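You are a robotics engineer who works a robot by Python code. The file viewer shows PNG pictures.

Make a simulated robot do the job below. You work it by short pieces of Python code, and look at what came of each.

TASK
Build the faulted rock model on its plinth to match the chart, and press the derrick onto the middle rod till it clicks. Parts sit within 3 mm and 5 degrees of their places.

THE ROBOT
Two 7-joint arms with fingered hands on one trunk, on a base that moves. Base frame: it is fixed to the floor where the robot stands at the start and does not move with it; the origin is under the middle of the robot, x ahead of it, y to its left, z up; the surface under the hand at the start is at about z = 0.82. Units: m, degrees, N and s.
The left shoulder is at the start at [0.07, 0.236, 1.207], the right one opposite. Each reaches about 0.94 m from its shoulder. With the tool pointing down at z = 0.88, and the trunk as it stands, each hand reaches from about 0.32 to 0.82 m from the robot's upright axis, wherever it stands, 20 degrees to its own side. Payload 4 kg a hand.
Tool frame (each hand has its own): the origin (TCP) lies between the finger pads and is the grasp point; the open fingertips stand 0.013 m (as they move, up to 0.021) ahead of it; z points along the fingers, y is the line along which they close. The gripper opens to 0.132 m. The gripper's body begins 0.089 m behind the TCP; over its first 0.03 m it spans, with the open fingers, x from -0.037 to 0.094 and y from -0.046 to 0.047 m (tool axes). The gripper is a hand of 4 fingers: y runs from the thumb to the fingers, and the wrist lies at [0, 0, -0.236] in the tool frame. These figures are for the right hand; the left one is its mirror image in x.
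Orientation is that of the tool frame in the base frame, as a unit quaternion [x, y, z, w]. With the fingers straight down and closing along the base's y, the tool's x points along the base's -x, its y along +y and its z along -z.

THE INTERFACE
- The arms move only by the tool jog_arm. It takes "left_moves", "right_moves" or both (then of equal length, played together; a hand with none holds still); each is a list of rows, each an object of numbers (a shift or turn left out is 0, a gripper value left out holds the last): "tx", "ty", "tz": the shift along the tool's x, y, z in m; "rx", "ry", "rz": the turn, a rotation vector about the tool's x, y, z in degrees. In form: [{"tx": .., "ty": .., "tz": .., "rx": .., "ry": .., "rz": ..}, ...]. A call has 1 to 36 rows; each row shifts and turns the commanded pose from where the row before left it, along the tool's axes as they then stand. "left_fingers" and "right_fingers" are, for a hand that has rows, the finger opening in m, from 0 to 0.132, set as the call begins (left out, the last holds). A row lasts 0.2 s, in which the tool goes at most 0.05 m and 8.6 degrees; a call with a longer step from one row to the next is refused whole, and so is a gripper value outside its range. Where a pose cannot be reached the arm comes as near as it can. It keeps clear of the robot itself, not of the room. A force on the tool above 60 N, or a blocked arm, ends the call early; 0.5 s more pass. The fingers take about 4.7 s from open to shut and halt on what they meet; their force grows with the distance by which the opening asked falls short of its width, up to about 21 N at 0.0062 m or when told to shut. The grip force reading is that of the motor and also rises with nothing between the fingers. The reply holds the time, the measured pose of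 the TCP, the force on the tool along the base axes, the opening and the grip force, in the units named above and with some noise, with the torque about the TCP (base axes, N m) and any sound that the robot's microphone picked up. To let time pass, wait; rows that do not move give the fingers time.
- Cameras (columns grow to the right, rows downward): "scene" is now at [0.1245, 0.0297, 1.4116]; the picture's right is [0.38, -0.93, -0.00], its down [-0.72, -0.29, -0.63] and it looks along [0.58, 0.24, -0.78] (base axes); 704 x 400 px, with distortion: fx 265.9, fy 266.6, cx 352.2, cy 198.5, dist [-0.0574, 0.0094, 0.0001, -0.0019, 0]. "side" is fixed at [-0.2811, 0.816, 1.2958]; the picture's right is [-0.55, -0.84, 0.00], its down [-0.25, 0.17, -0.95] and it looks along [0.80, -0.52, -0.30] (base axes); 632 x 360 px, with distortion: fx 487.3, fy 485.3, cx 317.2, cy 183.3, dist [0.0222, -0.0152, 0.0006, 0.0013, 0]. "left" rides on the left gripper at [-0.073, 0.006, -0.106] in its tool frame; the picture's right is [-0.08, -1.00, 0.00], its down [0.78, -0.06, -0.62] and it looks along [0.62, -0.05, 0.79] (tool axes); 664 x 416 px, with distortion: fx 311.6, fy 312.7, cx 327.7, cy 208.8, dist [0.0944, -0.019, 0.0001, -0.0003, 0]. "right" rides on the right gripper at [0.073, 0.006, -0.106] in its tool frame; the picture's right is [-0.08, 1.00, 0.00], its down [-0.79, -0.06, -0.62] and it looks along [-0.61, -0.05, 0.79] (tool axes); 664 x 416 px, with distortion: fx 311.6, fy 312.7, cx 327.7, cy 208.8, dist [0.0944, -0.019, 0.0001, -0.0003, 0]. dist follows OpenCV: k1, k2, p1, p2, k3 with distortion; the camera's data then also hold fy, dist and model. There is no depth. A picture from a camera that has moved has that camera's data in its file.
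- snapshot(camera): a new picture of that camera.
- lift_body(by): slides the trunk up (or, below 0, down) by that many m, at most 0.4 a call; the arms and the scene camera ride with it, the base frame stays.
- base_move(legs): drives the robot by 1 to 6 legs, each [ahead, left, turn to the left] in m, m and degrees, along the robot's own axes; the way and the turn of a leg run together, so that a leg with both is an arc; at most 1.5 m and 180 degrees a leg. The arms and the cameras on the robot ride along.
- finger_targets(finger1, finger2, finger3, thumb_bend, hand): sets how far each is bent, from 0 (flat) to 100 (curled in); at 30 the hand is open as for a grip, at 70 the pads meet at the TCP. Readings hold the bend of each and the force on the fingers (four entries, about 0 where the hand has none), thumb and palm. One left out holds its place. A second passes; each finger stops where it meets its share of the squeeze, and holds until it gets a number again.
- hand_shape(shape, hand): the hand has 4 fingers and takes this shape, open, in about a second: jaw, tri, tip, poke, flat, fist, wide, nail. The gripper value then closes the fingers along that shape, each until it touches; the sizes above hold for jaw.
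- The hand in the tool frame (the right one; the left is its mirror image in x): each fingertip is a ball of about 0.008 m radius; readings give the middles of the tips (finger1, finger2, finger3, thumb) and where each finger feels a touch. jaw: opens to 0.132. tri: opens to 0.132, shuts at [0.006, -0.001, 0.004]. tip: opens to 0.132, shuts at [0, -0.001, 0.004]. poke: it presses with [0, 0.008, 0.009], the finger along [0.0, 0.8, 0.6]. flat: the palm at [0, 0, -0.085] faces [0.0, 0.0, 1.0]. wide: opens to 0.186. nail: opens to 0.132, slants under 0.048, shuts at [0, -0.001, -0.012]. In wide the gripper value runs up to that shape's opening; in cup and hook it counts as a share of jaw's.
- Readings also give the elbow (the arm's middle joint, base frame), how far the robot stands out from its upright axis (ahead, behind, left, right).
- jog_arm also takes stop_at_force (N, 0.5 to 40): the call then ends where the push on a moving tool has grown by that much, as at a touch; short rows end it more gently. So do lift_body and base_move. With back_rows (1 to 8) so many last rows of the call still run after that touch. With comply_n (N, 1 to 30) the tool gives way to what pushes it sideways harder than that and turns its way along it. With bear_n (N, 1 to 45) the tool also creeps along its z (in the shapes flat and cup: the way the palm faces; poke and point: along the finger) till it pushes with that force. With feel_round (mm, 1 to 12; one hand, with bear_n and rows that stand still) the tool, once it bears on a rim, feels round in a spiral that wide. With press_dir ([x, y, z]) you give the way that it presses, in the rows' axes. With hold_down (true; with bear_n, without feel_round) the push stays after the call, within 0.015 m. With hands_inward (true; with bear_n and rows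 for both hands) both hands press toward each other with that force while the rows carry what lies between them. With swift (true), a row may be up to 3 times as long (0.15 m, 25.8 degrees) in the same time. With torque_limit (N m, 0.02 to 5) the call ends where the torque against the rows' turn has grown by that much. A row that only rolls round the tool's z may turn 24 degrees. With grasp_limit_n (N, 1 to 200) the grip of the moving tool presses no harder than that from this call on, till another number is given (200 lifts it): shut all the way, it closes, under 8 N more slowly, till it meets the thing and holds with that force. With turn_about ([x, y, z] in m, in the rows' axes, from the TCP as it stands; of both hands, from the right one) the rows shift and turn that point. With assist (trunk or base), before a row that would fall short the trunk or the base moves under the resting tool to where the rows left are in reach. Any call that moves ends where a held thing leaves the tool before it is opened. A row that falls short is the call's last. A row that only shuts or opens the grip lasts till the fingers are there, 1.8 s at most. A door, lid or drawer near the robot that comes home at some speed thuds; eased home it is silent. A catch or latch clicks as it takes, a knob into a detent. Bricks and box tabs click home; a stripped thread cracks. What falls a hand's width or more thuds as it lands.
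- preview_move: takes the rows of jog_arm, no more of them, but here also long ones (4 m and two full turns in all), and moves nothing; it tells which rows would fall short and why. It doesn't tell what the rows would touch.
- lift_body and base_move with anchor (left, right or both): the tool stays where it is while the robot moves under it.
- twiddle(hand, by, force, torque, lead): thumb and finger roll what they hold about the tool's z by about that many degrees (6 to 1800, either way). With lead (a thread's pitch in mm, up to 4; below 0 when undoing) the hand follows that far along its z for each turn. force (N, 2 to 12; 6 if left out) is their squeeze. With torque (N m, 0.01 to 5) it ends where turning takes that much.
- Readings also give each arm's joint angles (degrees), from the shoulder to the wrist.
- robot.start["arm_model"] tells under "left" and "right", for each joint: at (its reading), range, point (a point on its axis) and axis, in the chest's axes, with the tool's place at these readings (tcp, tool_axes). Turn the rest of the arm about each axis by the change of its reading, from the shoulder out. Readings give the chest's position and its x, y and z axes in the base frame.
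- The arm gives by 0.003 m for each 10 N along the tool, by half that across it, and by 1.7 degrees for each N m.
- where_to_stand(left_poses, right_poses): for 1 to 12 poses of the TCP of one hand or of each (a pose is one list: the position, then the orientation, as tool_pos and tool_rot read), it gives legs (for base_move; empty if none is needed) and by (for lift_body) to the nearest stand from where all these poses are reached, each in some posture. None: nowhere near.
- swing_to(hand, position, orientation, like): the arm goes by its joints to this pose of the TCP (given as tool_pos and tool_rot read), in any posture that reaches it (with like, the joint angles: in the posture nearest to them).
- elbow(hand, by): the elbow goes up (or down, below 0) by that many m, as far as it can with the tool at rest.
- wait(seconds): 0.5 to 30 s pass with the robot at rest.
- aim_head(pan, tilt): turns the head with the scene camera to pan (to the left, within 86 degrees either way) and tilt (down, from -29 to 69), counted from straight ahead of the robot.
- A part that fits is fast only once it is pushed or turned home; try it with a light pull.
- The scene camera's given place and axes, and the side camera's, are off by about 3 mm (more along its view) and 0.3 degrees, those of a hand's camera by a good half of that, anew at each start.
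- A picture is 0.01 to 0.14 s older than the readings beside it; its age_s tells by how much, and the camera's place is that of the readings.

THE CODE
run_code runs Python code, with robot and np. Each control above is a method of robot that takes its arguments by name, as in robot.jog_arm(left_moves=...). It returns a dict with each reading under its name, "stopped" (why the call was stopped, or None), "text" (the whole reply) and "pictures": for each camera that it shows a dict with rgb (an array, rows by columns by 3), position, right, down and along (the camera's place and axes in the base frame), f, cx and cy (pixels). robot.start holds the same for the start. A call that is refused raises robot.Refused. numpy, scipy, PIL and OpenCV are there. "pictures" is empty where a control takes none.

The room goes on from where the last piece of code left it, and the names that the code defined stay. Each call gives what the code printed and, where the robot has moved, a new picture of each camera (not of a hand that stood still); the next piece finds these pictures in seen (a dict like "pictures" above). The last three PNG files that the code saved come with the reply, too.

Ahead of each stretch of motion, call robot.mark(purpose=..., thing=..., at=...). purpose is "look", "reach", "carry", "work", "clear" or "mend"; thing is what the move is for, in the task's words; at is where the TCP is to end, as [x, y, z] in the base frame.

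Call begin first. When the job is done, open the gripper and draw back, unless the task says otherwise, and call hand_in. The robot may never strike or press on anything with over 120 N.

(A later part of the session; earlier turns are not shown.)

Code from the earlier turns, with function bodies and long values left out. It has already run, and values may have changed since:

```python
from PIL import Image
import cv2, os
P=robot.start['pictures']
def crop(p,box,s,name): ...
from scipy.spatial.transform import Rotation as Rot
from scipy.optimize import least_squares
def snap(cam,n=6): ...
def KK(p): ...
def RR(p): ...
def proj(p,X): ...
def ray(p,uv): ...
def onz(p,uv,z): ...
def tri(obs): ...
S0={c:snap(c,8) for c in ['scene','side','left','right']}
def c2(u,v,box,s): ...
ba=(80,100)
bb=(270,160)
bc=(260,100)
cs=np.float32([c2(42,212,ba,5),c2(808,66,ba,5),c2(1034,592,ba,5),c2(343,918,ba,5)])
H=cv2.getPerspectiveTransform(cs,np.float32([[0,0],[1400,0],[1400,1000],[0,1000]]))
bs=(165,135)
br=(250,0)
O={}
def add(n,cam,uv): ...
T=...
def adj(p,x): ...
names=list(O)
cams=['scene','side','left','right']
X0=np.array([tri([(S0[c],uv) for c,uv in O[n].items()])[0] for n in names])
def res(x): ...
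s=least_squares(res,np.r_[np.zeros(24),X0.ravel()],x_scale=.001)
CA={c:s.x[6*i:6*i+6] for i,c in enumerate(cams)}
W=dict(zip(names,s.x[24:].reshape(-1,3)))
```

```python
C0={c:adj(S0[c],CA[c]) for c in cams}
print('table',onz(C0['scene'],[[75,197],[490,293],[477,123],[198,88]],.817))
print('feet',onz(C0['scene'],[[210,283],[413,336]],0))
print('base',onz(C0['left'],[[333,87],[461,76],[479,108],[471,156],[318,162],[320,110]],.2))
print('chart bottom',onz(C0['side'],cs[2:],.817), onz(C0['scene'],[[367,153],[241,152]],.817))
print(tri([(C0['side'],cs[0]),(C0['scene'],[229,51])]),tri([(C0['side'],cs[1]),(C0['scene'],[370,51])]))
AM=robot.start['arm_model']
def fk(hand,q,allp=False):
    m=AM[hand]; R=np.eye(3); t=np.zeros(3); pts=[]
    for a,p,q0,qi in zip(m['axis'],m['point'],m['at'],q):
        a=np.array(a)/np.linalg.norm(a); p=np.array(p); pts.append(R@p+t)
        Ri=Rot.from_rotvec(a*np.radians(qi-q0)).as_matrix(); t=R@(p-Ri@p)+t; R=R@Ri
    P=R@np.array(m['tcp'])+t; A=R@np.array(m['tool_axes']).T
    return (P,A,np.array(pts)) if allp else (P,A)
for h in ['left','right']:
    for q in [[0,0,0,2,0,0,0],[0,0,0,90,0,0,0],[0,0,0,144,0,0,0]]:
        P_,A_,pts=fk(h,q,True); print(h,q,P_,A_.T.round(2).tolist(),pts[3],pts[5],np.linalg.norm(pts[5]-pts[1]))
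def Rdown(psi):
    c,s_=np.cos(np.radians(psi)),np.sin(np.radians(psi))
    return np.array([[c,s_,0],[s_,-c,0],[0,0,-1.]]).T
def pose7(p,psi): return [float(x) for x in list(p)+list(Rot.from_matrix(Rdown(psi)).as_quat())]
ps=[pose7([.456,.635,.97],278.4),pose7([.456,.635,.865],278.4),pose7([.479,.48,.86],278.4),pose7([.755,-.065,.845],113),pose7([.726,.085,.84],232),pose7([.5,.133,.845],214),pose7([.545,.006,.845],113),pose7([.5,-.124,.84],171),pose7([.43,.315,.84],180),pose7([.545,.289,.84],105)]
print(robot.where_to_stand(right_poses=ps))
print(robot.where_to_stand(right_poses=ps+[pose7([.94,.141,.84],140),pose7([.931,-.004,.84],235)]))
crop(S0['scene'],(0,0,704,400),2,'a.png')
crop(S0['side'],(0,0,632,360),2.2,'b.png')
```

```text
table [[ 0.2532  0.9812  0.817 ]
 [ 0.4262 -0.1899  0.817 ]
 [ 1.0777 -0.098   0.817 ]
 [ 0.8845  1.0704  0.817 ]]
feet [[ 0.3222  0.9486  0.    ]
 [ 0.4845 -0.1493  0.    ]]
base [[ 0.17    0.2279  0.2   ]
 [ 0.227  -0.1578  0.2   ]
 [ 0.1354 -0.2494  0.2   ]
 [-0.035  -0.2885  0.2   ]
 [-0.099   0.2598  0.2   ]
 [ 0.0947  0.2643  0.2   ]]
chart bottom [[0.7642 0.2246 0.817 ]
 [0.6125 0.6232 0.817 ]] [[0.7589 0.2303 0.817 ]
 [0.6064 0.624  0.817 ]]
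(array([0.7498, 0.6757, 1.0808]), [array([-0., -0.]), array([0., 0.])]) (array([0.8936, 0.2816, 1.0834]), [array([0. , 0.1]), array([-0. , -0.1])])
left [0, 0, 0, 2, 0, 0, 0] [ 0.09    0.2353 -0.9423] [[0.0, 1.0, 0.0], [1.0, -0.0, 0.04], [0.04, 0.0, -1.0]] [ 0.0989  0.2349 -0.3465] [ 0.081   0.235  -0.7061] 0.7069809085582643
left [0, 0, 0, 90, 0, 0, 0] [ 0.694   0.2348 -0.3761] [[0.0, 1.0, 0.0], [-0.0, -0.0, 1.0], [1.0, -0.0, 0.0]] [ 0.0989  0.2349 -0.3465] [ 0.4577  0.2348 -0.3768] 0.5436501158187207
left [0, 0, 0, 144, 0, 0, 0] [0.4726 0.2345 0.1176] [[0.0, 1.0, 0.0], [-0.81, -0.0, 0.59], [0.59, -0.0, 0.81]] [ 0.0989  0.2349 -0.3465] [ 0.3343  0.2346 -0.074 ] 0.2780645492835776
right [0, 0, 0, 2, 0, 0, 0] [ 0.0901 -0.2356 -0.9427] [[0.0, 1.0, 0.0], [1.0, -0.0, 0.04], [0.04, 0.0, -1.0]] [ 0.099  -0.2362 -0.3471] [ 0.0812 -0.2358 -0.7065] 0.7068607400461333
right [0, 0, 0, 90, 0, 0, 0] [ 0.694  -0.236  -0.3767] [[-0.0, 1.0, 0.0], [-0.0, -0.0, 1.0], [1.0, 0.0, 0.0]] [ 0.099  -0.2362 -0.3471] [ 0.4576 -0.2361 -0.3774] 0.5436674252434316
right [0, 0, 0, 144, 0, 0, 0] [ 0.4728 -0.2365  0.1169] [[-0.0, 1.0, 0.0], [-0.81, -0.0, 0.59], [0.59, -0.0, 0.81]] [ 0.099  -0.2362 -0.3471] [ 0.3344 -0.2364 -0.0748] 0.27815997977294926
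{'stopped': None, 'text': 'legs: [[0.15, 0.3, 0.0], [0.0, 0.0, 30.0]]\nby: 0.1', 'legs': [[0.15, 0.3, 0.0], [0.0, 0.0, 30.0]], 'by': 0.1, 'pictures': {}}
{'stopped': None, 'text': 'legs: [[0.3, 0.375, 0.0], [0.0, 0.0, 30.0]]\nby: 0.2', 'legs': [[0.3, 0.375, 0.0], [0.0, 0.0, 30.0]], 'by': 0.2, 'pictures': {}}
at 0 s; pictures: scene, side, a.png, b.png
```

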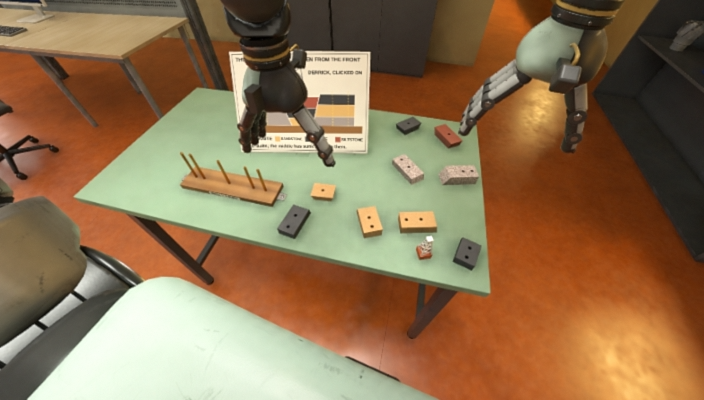

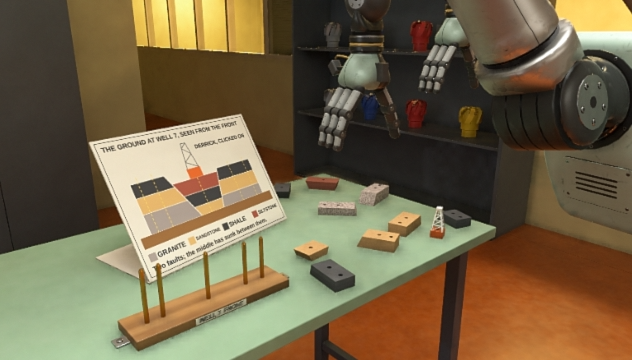

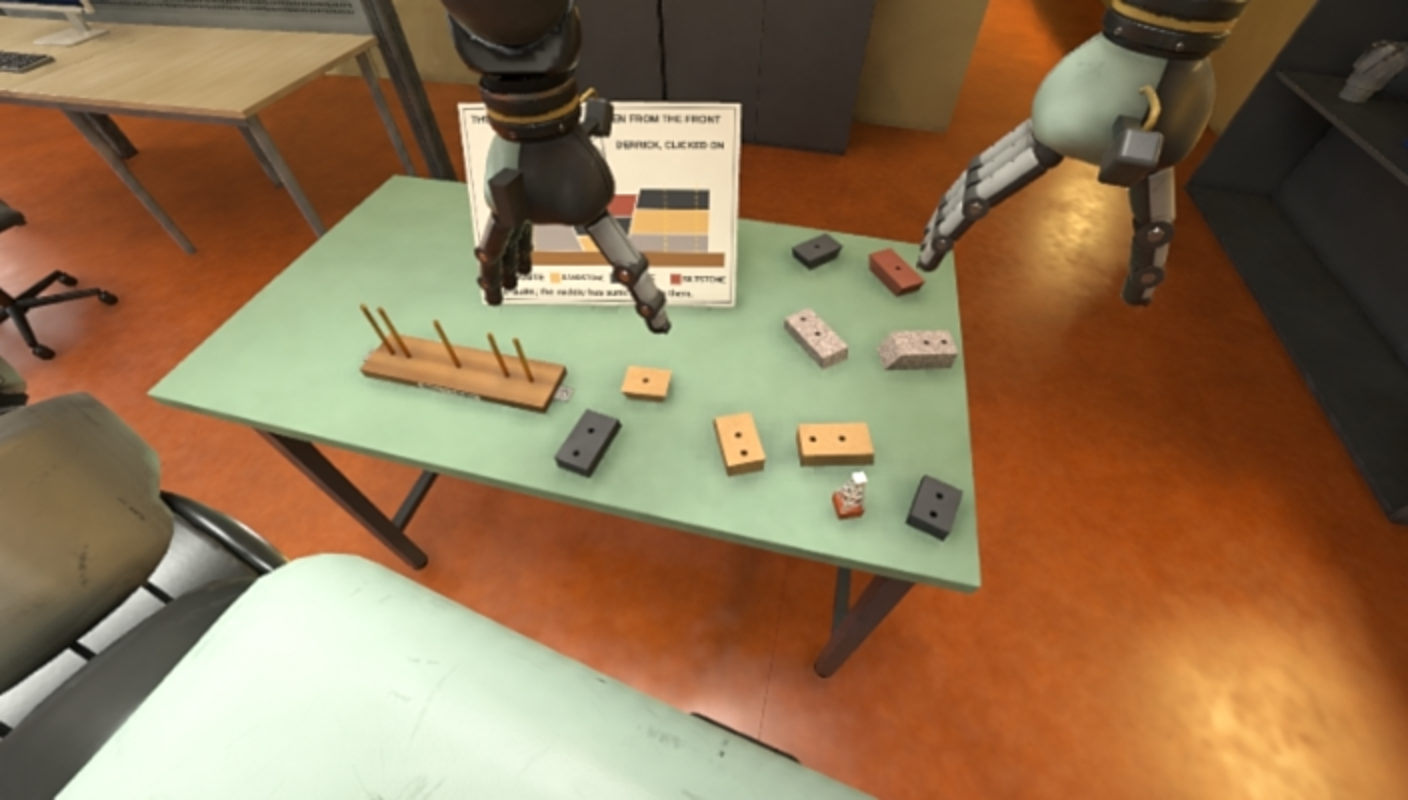

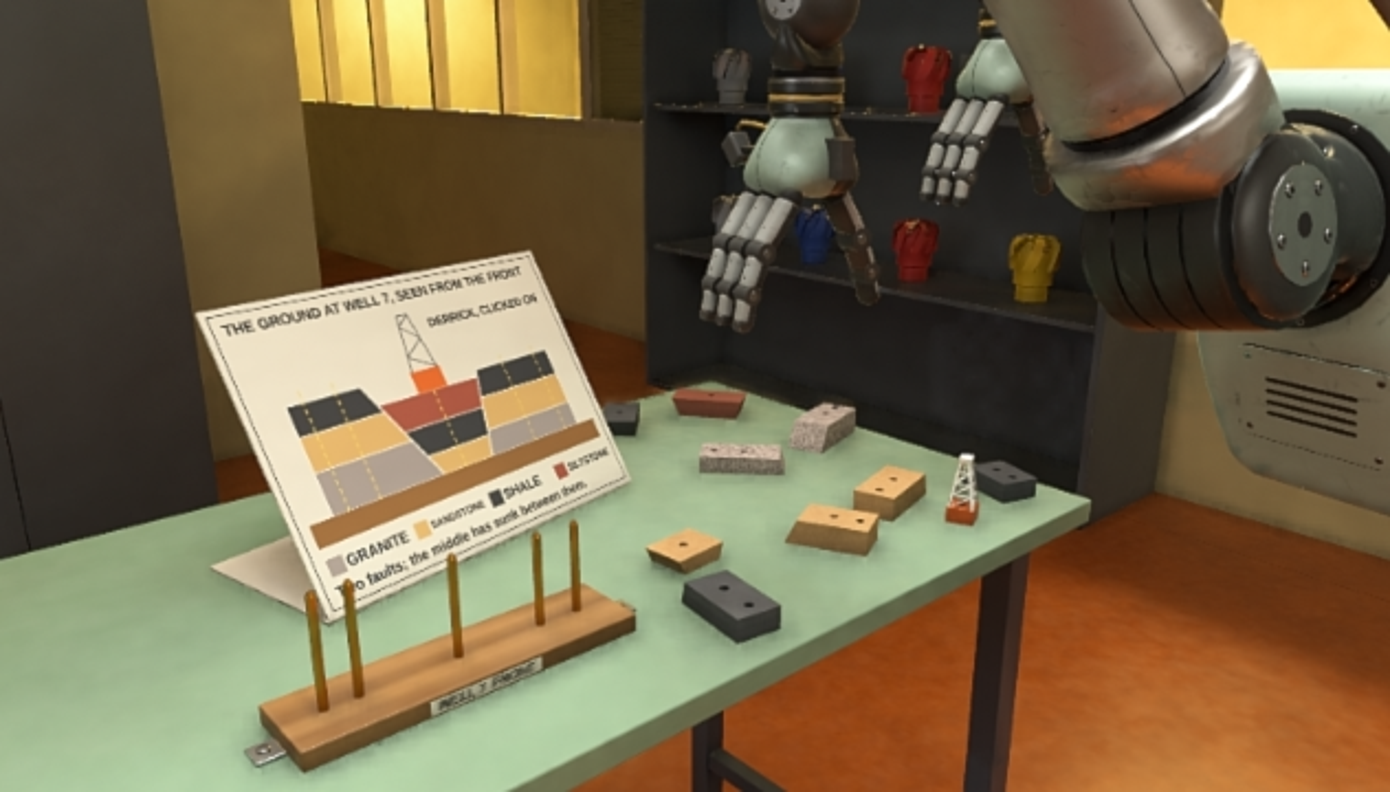

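```python
def ik(hand,P,A,q0,w=1e-4,marg=3):
    rg=np.array(AM[hand]['range']); lo=rg[:,0]+marg; hi=rg[:,1]-marg
    q0=np.clip(q0,lo+.01,hi-.01)
    def f(q):
        p,a=fk(hand,q); return np.r_[(p-P),0.3*Rot.from_matrix(a@A.T).as_rotvec(),w*(q-q0)*0.1]
    s=least_squares(f,q0,bounds=(lo,hi),max_nfev=40)
    return s.x,np.linalg.norm(s.fun[:6])
print(fk('right',[0,0,0,90,0,-90,0]),fk('right',[0,0,0,90,0,90,0]))
for P_ in [[.3,-.236,-.36],[.4,-.236,-.36],[.55,-.236,-.36],[.72,-.236,-.36],[.45,.1,-.36],[.45,.1,-.22],[.3,-.45,-.36],[.55,-.65,-.36],[.25,-.1,-.36],[.25,-.1,-.22]]:
    for q0 in [[0,30,0,110,0,-100,0],AM['right']['at'],[20,70,0,100,-60,-60,0]]:
        q,e=ik('right',np.array(P_),Rdown(180),np.array(q0,float)); print(P_,q.round(0),round(e,4),fk('right',q,True)[2][3].round(2))
```

```text
(array([ 0.4583, -0.2358, -0.6138]), array([[-0.0001,  1.    ,  0.0028],
       [ 1.    ,  0.0001,  0.0009],
       [ 0.0009,  0.0028, -1.    ]])) (array([ 0.4569, -0.2363, -0.141 ]), array([[-0.0001, -1.    , -0.0028],
       [ 1.    , -0.0001, -0.0009],
       [ 0.0009, -0.0028,  1.    ]]))
[0.3, -0.236, -0.36] [ -23.    0.   -0.  141.    0. -112.  -90.] 0.0751 [-0.04 -0.24 -0.33]
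[0.3, -0.236, -0.36] [  91.   57. -105.  141.  -81.   -8.   84.] 0.0196 [ 0.28 -0.51 -0.  ]
[0.3, -0.236, -0.36] [  91.   57. -105.  141.  -81.   -8.   84.] 0.0196 [ 0.28 -0.51 -0.  ]
[0.4, -0.236, -0.36] [ -11.    0.   -0.  134.    0. -112.  -90.] 0.0764 [ 0.03 -0.24 -0.35]
[0.4, -0.236, -0.36] [ 113.   46. -129.  128.  -63.   -1.   76.] 0.0 [ 0.31 -0.47  0.08]
[0.4, -0.236, -0.36] [  92.   53. -102.  127.  -81.   -5.   73.] 0.0 [ 0.3 -0.5  0. ]
[0.55, -0.236, -0.36] [  19.    0.   -0.  101.    0. -112.  -90.] 0.0608 [ 0.21 -0.24 -0.32]
[0.55, -0.236, -0.36] [ 111.   32. -132.   96.  -58.   14.   61.] 0.0 [ 0.36 -0.4   0.09]
[0.55, -0.236, -0.36] [ 91.  40. -99.  91. -81.   0.  52.] 0.0 [ 0.35 -0.43 -0.  ]
[0.72, -0.236, -0.36] [  55.    0.    8.   47.  -29. -104.  -66.] 0.0 [ 0.37 -0.24 -0.17]
[0.72, -0.236, -0.36] [  92.    2. -144.   25.  -63.   49.   34.] 0.0001 [ 0.42 -0.23 -0.01]
[0.72, -0.236, -0.36] [  92.    2. -144.   24.  -63.   49.   34.] 0.0001 [ 0.42 -0.23 -0.01]
[0.45, 0.1, -0.36] [  19.  -16.  -39.   94.    0. -112.  -49.] 0.052 [ 0.2  -0.12 -0.3 ]
[0.45, 0.1, -0.36] [ 104.   -9. -116.   88.  -62.   15.   97.] 0.0 [ 0.4  -0.16  0.07]
[0.45, 0.1, -0.36] [ 90.  -5. -99.  84. -81.   1.  89.] 0.0 [ 0.41 -0.18 -0.  ]
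[0.45, 0.1, -0.22] [  23.  -19.  -37.  101.    0. -112.  -49.] 0.1387 [ 0.22 -0.11 -0.29]
[0.45, 0.1, -0.22] [ 119.   -5. -108.   91.  -69.   29.   97.] 0.0 [ 0.37 -0.17  0.16]
[0.45, 0.1, -0.22] [111.  -4. -98.  88. -81.  21.  93.] 0.0 [ 0.39 -0.18  0.12]
[0.3, -0.45, -0.36] [ -11.   -9.   42.  137.   -0. -112. -132.] 0.0751 [ 0.03 -0.2  -0.34]
[0.3, -0.45, -0.36] [ 80.  97. -91. 130. -81.  -6.  33.] 0.0 [ 0.06 -0.59  0.  ]
[0.3, -0.45, -0.36] [ 14. 103. -34. 131. -67.  -3.  35.] 0.0 [ 0.08 -0.58  0.07]
[0.55, -0.65, -0.36] [  47.   30.   41.   50.  -43. -108.  -96.] 0.0 [ 0.29 -0.43 -0.18]
[0.55, -0.65, -0.36] [ 101.   49. -144.   41.  -62.   38.   -2.] 0.0 [ 0.31 -0.49  0.02]
[0.55, -0.65, -0.36] [  89.   46. -118.   21.  -79.   26.  -22.] 0.0001 [ 0.33 -0.47 -0.02]
[0.25, -0.1, -0.36] [ -19.   14.  -35.  141.    0. -112.  -53.] 0.0762 [-0.02 -0.3  -0.33]
[0.25, -0.1, -0.36] [  90.   20. -104.  141.  -81.   -8.  120.] 0.0231 [ 0.4  -0.33 -0.01]
[0.25, -0.1, -0.36] [  90.   20. -104.  141.  -81.   -8.  120.] 0.0231 [ 0.4  -0.33 -0.01]
[0.25, -0.1, -0.22] [ -12.    9.  -36.  141.    0. -112.  -53.] 0.1986 [ 0.02 -0.27 -0.34]
[0.25, -0.1, -0.22] [111.  22. -88. 141. -81.  26. 121.] 0.0465 [ 0.38 -0.34  0.12]
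[0.25, -0.1, -0.22] [111.  22. -88. 141. -81.  26. 121.] 0.0465 [ 0.38 -0.34  0.12]
at 0 s; pictures: none, as the robot has not moved
```

```python
from scipy.ndimage import gaussian_filter
k=0.2352e-3
# block models: origin at the top of the inner (or only) hole, x to the model's right
def mk(h0,tl,tr,bl,br,h,holes): return dict(tl=(tl-h0)*k,tr=(tr-h0)*k,bl=(bl-h0)*k,br=(br-h0)*k,h=h,holes=holes,w=.048,r=.0038)
B={'grL':mk(332,157,523,157,589,.034,[0,-.028]),'saL':mk(332,157,466,157,523,.028,[0,-.028]),'shL':mk(332,157,420,157,466,.023,[0,-.028]),
   'grR':mk(1027,842,1251,818,1251,.021,[0,.038]),'saR':mk(1027,876,1251,842,1251,.028,[0,.038]),'shR':mk(1027,902,1251,876,1251,.023,[0,.038]),
   'saM':mk(693,564,833,599,810,.018,[0]),'shM':mk(693,519,858,564,833,.023,[0]),'siM':mk(693,468,888,519,858,.0255,[0])}
def planes(b):
    h=b['h']; N=[[0,0,1,0],[0,0,-1,h],[0,1,0,b['w']/2],[0,-1,0,b['w']/2]]
    n=np.array([h,0,b['br']-b['tr']]); n/=np.linalg.norm(n); N.append(list(n)+[n[0]*b['tr']])
    n=np.array([-h,0,b['tl']-b['bl']]); n/=np.linalg.norm(n); N.append(list(n)+[n[0]*b['tl']])
    return np.array(N)
def verts(b):
    w=b['w']/2;h=b['h']
    return np.array([[b['tl'],-w,0],[b['tr'],-w,0],[b['tr'],w,0],[b['tl'],w,0],[b['bl'],-w,-h],[b['br'],-w,-h],[b['br'],w,-h],[b['bl'],w,-h]])
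def Rz(a): return Rot.from_euler('z',a,degrees=True).as_matrix()
class View:
    def __init__(s,p,b,t,R,pad=3,ss=4,sig=.7,mask=None):
        uv=proj(p,verts(b)@R.T+t); Hh,Ww=p['rgb'].shape[:2]
        u0,v0=np.maximum(np.floor(uv.min(0)-pad-2),0).astype(int); u1,v1=np.minimum(np.ceil(uv.max(0)+pad+3),[Ww,Hh]).astype(int)
        s.box=(u0,v0,u1,v1); s.ss=ss; s.sig=sig; s.p=p
        us=u0+(np.arange((u1-u0)*ss)+.5)/ss-.5; vs=v0+(np.arange((v1-v0)*ss)+.5)/ss-.5
        U,V=np.meshgrid(us,vs); s.sh=U.shape; s.d=ray(p,np.c_[U.ravel(),V.ravel()])
        m=np.zeros((v1-v0,u1-u0),np.uint8); cv2.fillConvexPoly(m,cv2.convexHull(np.round(uv-[u0,v0]).astype(np.int32)),1)
        s.m=cv2.dilate(m,cv2.getStructuringElement(cv2.MORPH_ELLIPSE,(2*pad+1,2*pad+1)))>0
        if mask is not None: s.m&=mask[v0:v1,u0:u1]
        s.I=p.get('rgbf',p['rgb'])[v0:v1,u0:u1].astype(float)[s.m]
    def res(s,b,t,R):
        o=(s.p['position']-t)@R; d=s.d@R; N=planes(b)
        den=d@N[:,:3].T; num=N[:,3]-N[:,:3]@o; tt=num/den
        tin=np.where(den<0,tt,-1e9); tout=np.where(den>0,tt,1e9).min(1); f=tin.argmax(1); ti=tin.max(1)
        f=np.where(ti<tout,f,1); X=o+d*ti[:,None]
        for hx in b['holes']: f[(f==0)&((X[:,0]-hx)**2+X[:,1]**2<b['r']**2)]=6
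        f=f.reshape(s.sh); cols=[]
        for i in range(7):
            m=(f==i)
            if m.any():
                c=cv2.resize(m.astype(np.float32),(s.sh[1]//s.ss,s.sh[0]//s.ss),interpolation=cv2.INTER_AREA)
                cols.append(cv2.GaussianBlur(c,(0,0),s.sig)[s.m])
        A=np.array(cols).T.astype(float); co=np.linalg.solve(A.T@A+1e-2*np.eye(A.shape[1]),A.T@s.I)
        return (A@co-s.I).ravel()
def gn(f,x,st,it=8):
    x=np.array(x,float); st=np.array(st,float); r=f(x)
    for _ in range(it):
        J=np.array([(f(x+np.eye(len(x))[i]*st[i])-f(x-np.eye(len(x))[i]*st[i]))/2 for i in range(len(x))]).T
        dx=-np.linalg.lstsq(J,r,rcond=None)[0]*st; best=None
        for a in [2,1,.4]:
            r2=f(x+a*dx)
            if r2@r2<r@r and (best is None or r2@r2<best[1]@best[1]): best=(a,r2)
        if best is None: break
        x=x+best[0]*dx; r=best[1]
        if np.abs(dx/st).max()<.03: break
    return x,np.sqrt(np.mean(r*r))
print(onz(C0['scene'],[c2(*u,bc,6) for u in [(1048,165),(1110,146),(1213,243),(1141,272)]],.843))
print(onz(C0['scene'],[c2(*u,bc,6) for u in [(327,498),(455,511),(439,588),(303,575)]],.8357))
print(onz(C0['right'],[c2(*u,br,3.5) for u in [(631,943),(733,868),(793,897),(689,973)]],.841))
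for n,y0,cc in [('siM',45,['scene','side','right']),('saM',112,['scene','side','right']),('shM',150,['scene','right'])]:
    for y in [y0,y0+180]:
        for c in cc:
            v=View(C0[c],B[n],W[n],Rz(y))
            x,e=gn(lambda x:v.res(dict(B[n],w=x[3]),np.r_[x[:2],W[n][2]],Rz(x[2])),[W[n][0],W[n][1],y,.048],[.0006,.0006,1,.001],12)
            print(n,y,c,x,round(e,2))
```

```text
[[ 0.9492  0.048   0.843 ]
 [ 0.9826  0.0169  0.843 ]
 [ 0.9146 -0.0524  0.843 ]
 [ 0.8731 -0.0182  0.843 ]]
[[0.5614 0.323  0.8357]
 [0.577  0.262  0.8357]
 [0.5311 0.2494 0.8357]
 [0.5143 0.3114 0.8357]]
[[0.9564 0.0984 0.841 ]
 [0.8972 0.1465 0.841 ]
 [0.9225 0.1831 0.841 ]
 [0.9856 0.1357 0.841 ]]
siM 45 scene [ 0.9329 -0.0018 44.2472  0.0471] 9.07
siM 45 side [ 0.9335 -0.0015 45.2648  0.048 ] 23.5
siM 45 right [ 0.9327 -0.0018 44.5806  0.047 ] 9.42
siM 225 scene [  0.9297  -0.0053 224.8547   0.0475] 7.81
siM 225 side [  0.9302  -0.0042 226.0075   0.0467] 23.21
siM 225 right [  0.9296  -0.0051 224.8445   0.0477] 7.25
saM 112 scene [  0.547    0.2866 105.3972   0.0496] 13.5
saM 112 side [  0.5441   0.2876 104.045    0.0469] 16.4
saM 112 right [  0.5462   0.2881 104.0694   0.0493] 16.78
saM 292 scene [  0.5461   0.2885 285.4404   0.0494] 12.33
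saM 292 side [  0.5437   0.2906 283.8808   0.0476] 15.46
saM 292 right [  0.5458   0.288  283.6857   0.0483] 12.02
shM 150 scene [  0.9387   0.1399 145.0967   0.0472] 9.87
shM 150 right [  0.9386   0.1404 145.2718   0.0468] 9.17
shM 330 scene [  0.9382   0.1399 325.3361   0.0466] 10.3
shM 330 right [  0.9384   0.1406 325.1092   0.0469] 9.89
at 0 s; pictures: none, as the robot has not moved
```

```python
YAW={'grL':112.9,'grR':52.1,'saL':34.3,'saR':113.5,'shL':351.5,'shR':180.4,'saM':284.3,'shM':145.2,'siM':225.}
POS={n:(W[n+'i'] if n[2]!='M' else W[n]).copy() for n in B}
def check(st,items):
    x,y,h,dz=st; c=np.array([x,y,1.2055+dz]); Rb=Rz(h)
    for n,p,psi in items:
        out=[]
        for z in [.84,.99]:
            P_=Rb.T@(np.r_[p[:2],z]-c); az=np.degrees(np.arctan2(P_[1]+.236,P_[0]-.066))
            q,e=ik('right',P_,Rdown(180+az+50),np.array([110,35-az,-120,95,-65,15,0.]))
            q7=(q[6]-(psi-h-(230+az))+180)%360-180
            out.append(f'{q[:6].round(0)} q7 {q7:.0f} e {e:.3f}')
        print(n,*out)
pl=[('L',[.456,.635],278.4),('M',[.468,.555],278.4),('R',[.479,.478],278.4)]
check((-.02,.25,40,.1),[(n,POS[n],YAW[n]) for n in list(YAW)[:7]]+pl)
check((.135,.33,40,.1),[(n,POS[n],YAW[n]) for n in list(YAW)[7:]]+[('d',[.466,-.02],225)]+pl[1:2])
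crop(S0['scene'],(405,225,445,270),22,'a.png'); crop(S0['side'],(420,198,455,245),22,'b.png'); crop(S0['left'],(580,0,664,40),14,'c.png')
```

```text
grL [  88.   70. -134.   47.  -53.   28.] q7 94 e 0.000 [ 118.   76. -134.   51.  -81.   15.] q7 81 e 0.000
grR [  93.   67. -129.   69.  -57.   13.] q7 174 e 0.000 [ 115.   73. -125.   76.  -81.   10.] q7 169 e 0.000
saL [  98.   83. -131.  120.  -60.  -15.] q7 -142 e 0.000 [ 136.   82. -144.  129.  -81.   -0.] q7 -130 e 0.032
saR [ 101.  101. -128.  109.  -64.  -11.] q7 112 e 0.000 [ 65. 108. -73. 120. -81.   3.] q7 120 e 0.000
shL [  99.  120. -122.  103.  -67.  -10.] q7 -149 e 0.000 [ 77. 124. -86. 114. -81.   4.] q7 -141 e 0.000
shR [  95.   46. -129.  119.  -57.  -13.] q7 108 e 0.000 [ 115.   51. -122.  132.  -71.    4.] q7 116 e 0.000
saM [  95.   54. -128.  105.  -57.   -5.] q7 -16 e 0.000 [ 115.   59. -123.  115.  -75.    7.] q7 -11 e 0.000
L [  90.   -6. -131.   53.  -55.   23.] q7 9 e 0.000 [ 106.   -2. -124.   65.  -65.   29.] q7 10 e 0.000
M [  92.    9. -126.   75.  -56.   11.] q7 10 e 0.000 [ 108.   14. -120.   85.  -66.   19.] q7 13 e 0.000
R [  93.   22. -125.   90.  -56.    3.] q7 9 e 0.000 [ 110.   27. -119.  100.  -67.   14.] q7 13 e 0.000
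shM [  88.   57. -133.   47.  -53.   28.] q7 74 e 0.000 [ 111.   63. -133.   54.  -76.   22.] q7 65 e 0.000
siM [  85.   65. -140.   38.  -48.   38.] q7 -16 e 0.000 [ 114.   70. -140.   41.  -77.   25.] q7 -35 e 0.000
d [  82.  144. -128.  132.  -52.  -22.] q7 -27 e 0.000 [-63. 138. -94. 141.  65.   4.] q7 -8 e 0.024
M [  94.   10. -126.  108.  -56.   -6.] q7 37 e 0.000 [ 111.   16. -114.  120.  -64.    9.] q7 43 e 0.000
at 0 s; pictures: a.png, b.png, c.png
```

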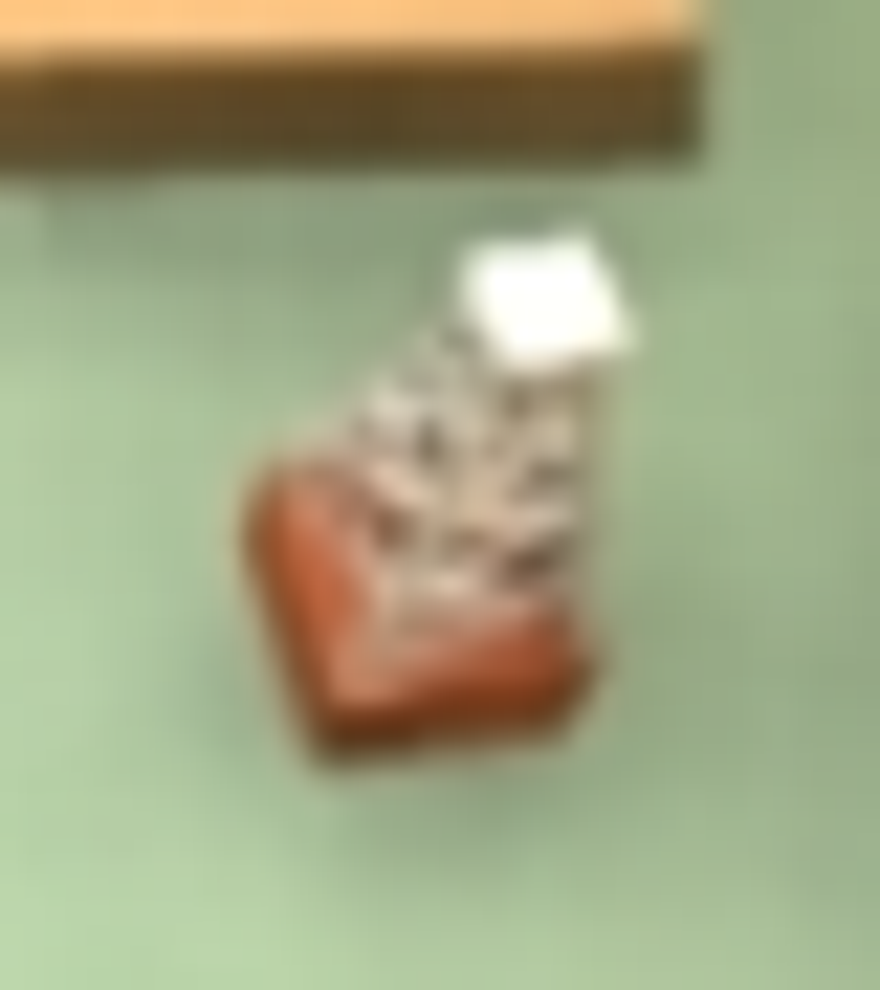

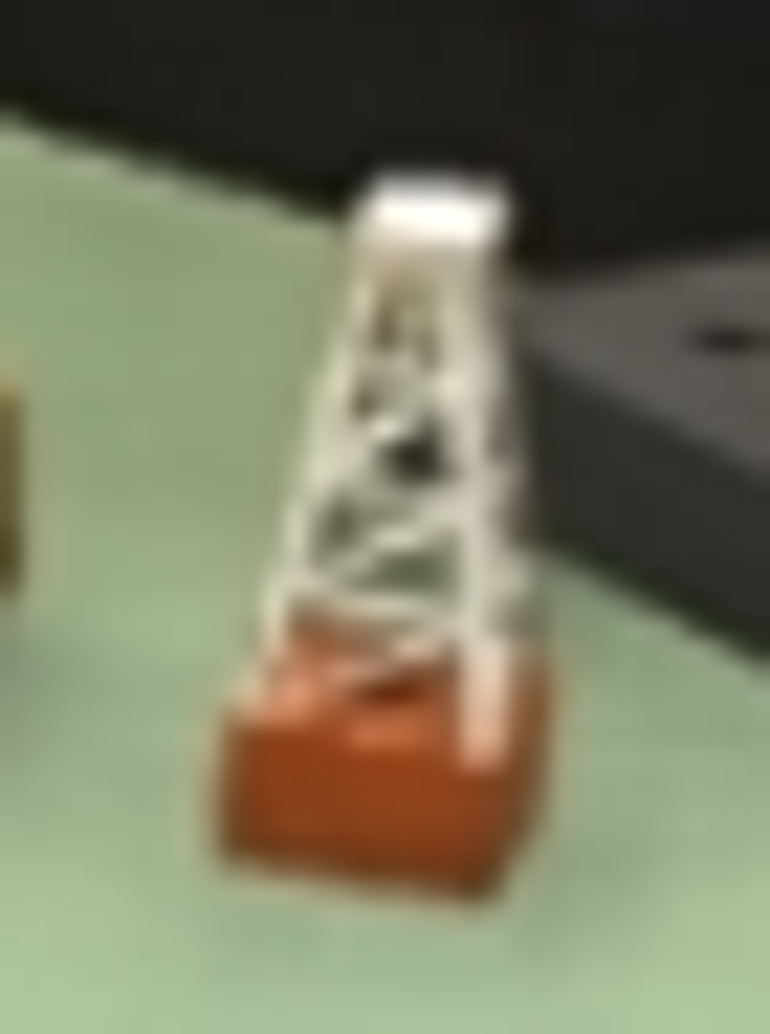

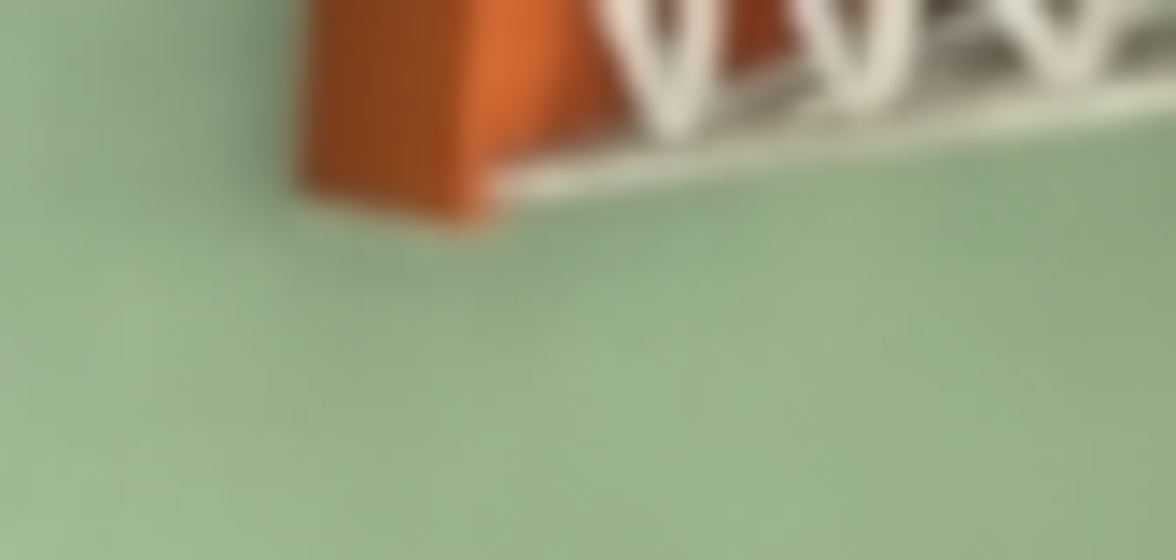

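```python
def rows_between(P0,A0,poses):
    rows=[]
    for P1,A1 in poses:
        t=A0.T@(np.array(P1)-P0); r=np.degrees(Rot.from_matrix(A0.T@A1).as_rotvec())
        rows.append(dict(zip(['tx','ty','tz','rx','ry','rz'],[float(v) for v in np.r_[t,r]]))); P0,A0=np.array(P1),A1
    return rows
LAST=robot.start
def cur(r=None):
    r=r or LAST; return np.array(r['right_tool_pos']),Rot.from_quat(r['right_tool_rot']).as_matrix()
def emu(st,wps):
    x,y,h,dz=st; Rb=Rz(h); P0,A0=cur(); p0=P0; s0=180; poses=[]
    for p,psi in wps:
        p1=Rb.T@(np.array(p)-[x,y,dz]); s1=psi-h; n=int(abs(s1-s0)//60)+1
        for i in range(1,n+1): poses.append((p0+(p1-p0)*i/n,Rdown(s0+(s1-s0)*i/n)))
        p0,s0=p1,s1
    return len(poses),robot.preview_move(right_moves=rows_between(P0,A0,poses))['text']
st=(-.02,.29,40,.1)
for n,tg,psi in [('grL',0,112.9),('grR',2,52.1),('saL',0,394.3),('saR',2,113.5),('shL',0,351.5),('shR',2,180.4)]:
    p=POS[n][:2]; t=pl[tg][1]
    print(n,emu(st,[([*t,.98],278.4),([*p,.92],psi),([*p,.84],psi),([*p,.9],psi),([*t,.98],278.4),([*t,.86],278.4)]))
print(robot.snapshot(camera='right').keys())
```

```text
grL (10, 'every row is in reach\nright fingertips at the last pose, as now bent (base frame): [[0.512, -0.023, 0.756], [0.524, -0.004, 0.757], [0.536, 0.016, 0.757], [0.65, -0.082, 0.758]]')
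grR (12, 'every row is in reach\nright fingertips at the last pose, as now bent (base frame): [[0.428, -0.158, 0.756], [0.44, -0.139, 0.756], [0.452, -0.119, 0.756], [0.567, -0.217, 0.758]]')
saL (8, 'every row is in reach\nright fingertips at the last pose, as now bent (base frame): [[0.511, -0.023, 0.756], [0.524, -0.004, 0.756], [0.536, 0.016, 0.756], [0.65, -0.082, 0.758]]')
saR (10, 'every row is in reach\nright fingertips at the last pose, as now bent (base frame): [[0.428, -0.158, 0.756], [0.44, -0.139, 0.756], [0.452, -0.119, 0.756], [0.567, -0.217, 0.758]]')
shL (8, 'every row is in reach\nright fingertips at the last pose, as now bent (base frame): [[0.512, -0.023, 0.756], [0.524, -0.004, 0.756], [0.536, 0.016, 0.756], [0.65, -0.082, 0.758]]')
shR (8, 'every row is in reach\nright fingertips at the last pose, as now bent (base frame): [[0.428, -0.158, 0.756], [0.44, -0.139, 0.756], [0.452, -0.119, 0.756], [0.567, -0.217, 0.758]]')
dict_keys(['stopped', 'text', 'taken', 'pictures'])
at 0 s; pictures: scene, side
```

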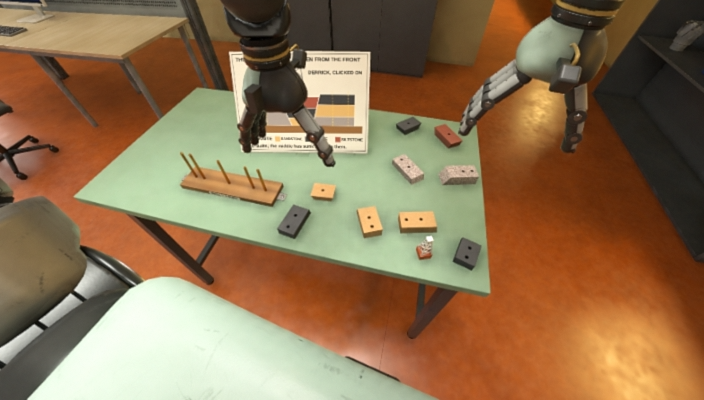

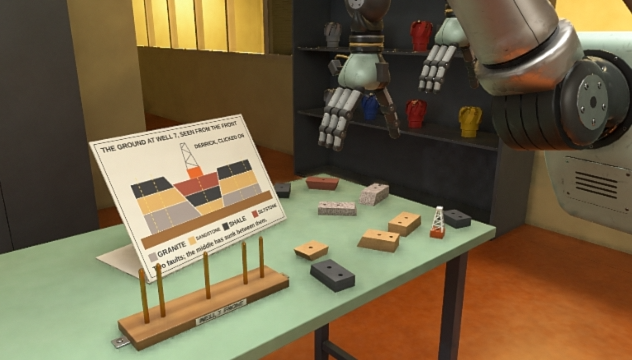

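```python
def leg(now,to):
    th=np.radians(to[2]-now[2]); d=Rz(now[2])[:2,:2].T@(np.array(to[:2])-now[:2])
    if abs(th)>1e-4: d=np.linalg.solve(np.array([[np.sin(th),np.cos(th)-1],[1-np.cos(th),np.sin(th)]])/th,d)
    return [float(d[0]),float(d[1]),float(np.degrees(th))]
robot.mark(purpose='reach',thing='left granite block',at=[.758,-.071,.85])
r=robot.lift_body(by=.1); print(r['stopped'])
r=robot.base_move(legs=[leg(np.array(r['robot x, y, heading']),(-.02,.29,40))]); print(r['stopped'])
r=robot.aim_head(pan=-35,tilt=55); LAST=r; print(r['text'])
```

```text
None
None
time: 6.2
left_tool_pos: [0.1122, 0.7496, 1.21]
left_tool_rot: [-0.35, 0.937, -0.001, 0.0]
left_contact_force: [0.0, 0.5, -0.2]
left_ft_torque: [0.0, -0.02, 0.01]
left_finger_gap: 0.1317
left_finger_force: 0.0
left_shape: jaw
left_bend: [30.0, 30.0, 30.0, 30.0]
left_finger forces: [0.0, 0.0, 0.1, 0.0, 0.1, 0.0]
left_fingertips: [[-0.0229, 0.0746, 0.0053], [0.0, 0.0743, 0.005], [0.0223, 0.0738, 0.0051], [0.0, -0.0756, 0.0039]]
left_joint angles: [-11.1, 144.5, 29.6, 126.5, -56.9, 45.2, -108.7]
left_elbow: [-0.1857, 0.7041, 1.5893]
right_tool_pos: [0.4158, 0.5592, 1.2734]
right_tool_rot: [-0.35, 0.937, 0.0, -0.001]
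right_contact_force: [0.4, 0.5, 0.6]
right_ft_torque: [0.03, -0.01, 0.02]
right_finger_gap: 0.1319
right_finger_force: 0.1
right_shape: jaw
right_bend: [30.0, 30.0, 30.0, 30.0]
right_finger forces: [0.0, 0.0, 0.1, 0.0, 0.0, 0.0]
right_fingertips: [[0.0236, 0.0742, 0.0058], [0.0003, 0.0736, 0.0048], [-0.0227, 0.0746, 0.0044], [0.0003, -0.0749, 0.004]]
right_joint angles: [139.8, 14.2, -114.4, 88.2, -83.8, 48.0, 66.0]
right_elbow: [0.3959, 0.2606, 1.5601]
trunk travel left (down, up): [-0.786, 0.154]
robot x, y, heading: [-0.0244, 0.2805, 41.0]
stands out: [0.566, 0.288, 0.506, 0.368]
chest position: [-0.0215, 0.2867, 1.3068]
chest axes: [[0.7548, 0.656, -0.0029], [-0.656, 0.7548, -0.0007], [0.0018, 0.0025, 1.0]]
head pan, tilt: [-35.0, 54.9]
at 6 s; pictures: scene, right, left, side
```

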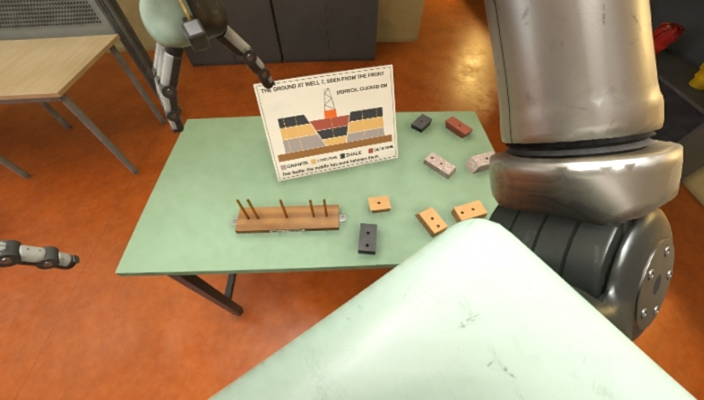

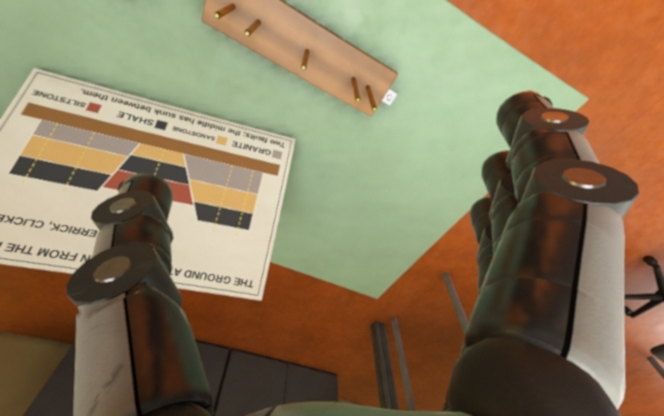

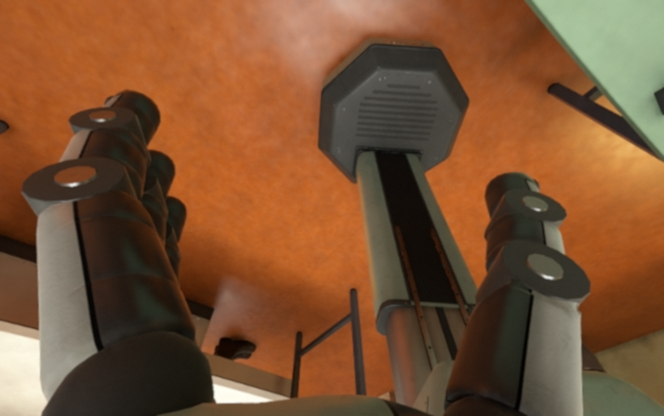

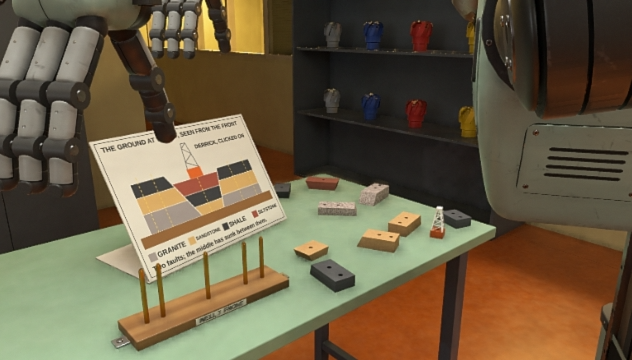

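```python
S1={c:snap(c,8) for c in ['scene','right']}
def overlay(p,box,s,name,pts=None,segs=None,gain=1):
    im=cv2.resize(np.clip(p['rgb'][box[1]:box[3],box[0]:box[2]].astype(float)*gain,0,255).astype(np.uint8),None,fx=s,fy=s,interpolation=cv2.INTER_CUBIC).copy()
    f=lambda X:((proj(p,X)-box[:2]+.5)*s-.5)
    if pts is not None:
        for u in f(pts): cv2.drawMarker(im,(int(round(u[0])),int(round(u[1]))),(0,0,255),cv2.MARKER_CROSS,9,1)
    for a,b in (segs or []):
        u=f(np.linspace(a,b,8)); cv2.polylines(im,[np.round(u*16).astype(np.int32)],False,(0,255,255),1,cv2.LINE_AA,4)
    Image.fromarray(im).save(name)
overlay(S1['right'],(190,0,410,125),6,'a.png',pts=[W[n] for n in names[:14]])
overlay(S1['scene'],(220,100,500,260),5,'b.png',pts=[W[n] for n in names])
print({k:v for k,v in S1['right'].items() if 'rgb' not in k}); print(repr(LAST['right_tool_rot']))
```

```text
{'position': array([0.3569, 0.5167, 1.3801]), 'right': array([-0.5958,  0.8032, -0.0011]), 'down': array([0.6325, 0.4701, 0.6156]), 'along': array([ 0.4949,  0.3661, -0.788 ]), 'f': 311.6, 'cx': 327.7, 'cy': 208.8, 'fy': 312.7, 'dist': array([ 0.0944, -0.019 ,  0.0001, -0.0003,  0.    ]), 'model': 'radial', 'age_s': 0.031}
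[-0.35, 0.937, 0.0, -0.001]
at 6 s; pictures: a.png, b.png
```

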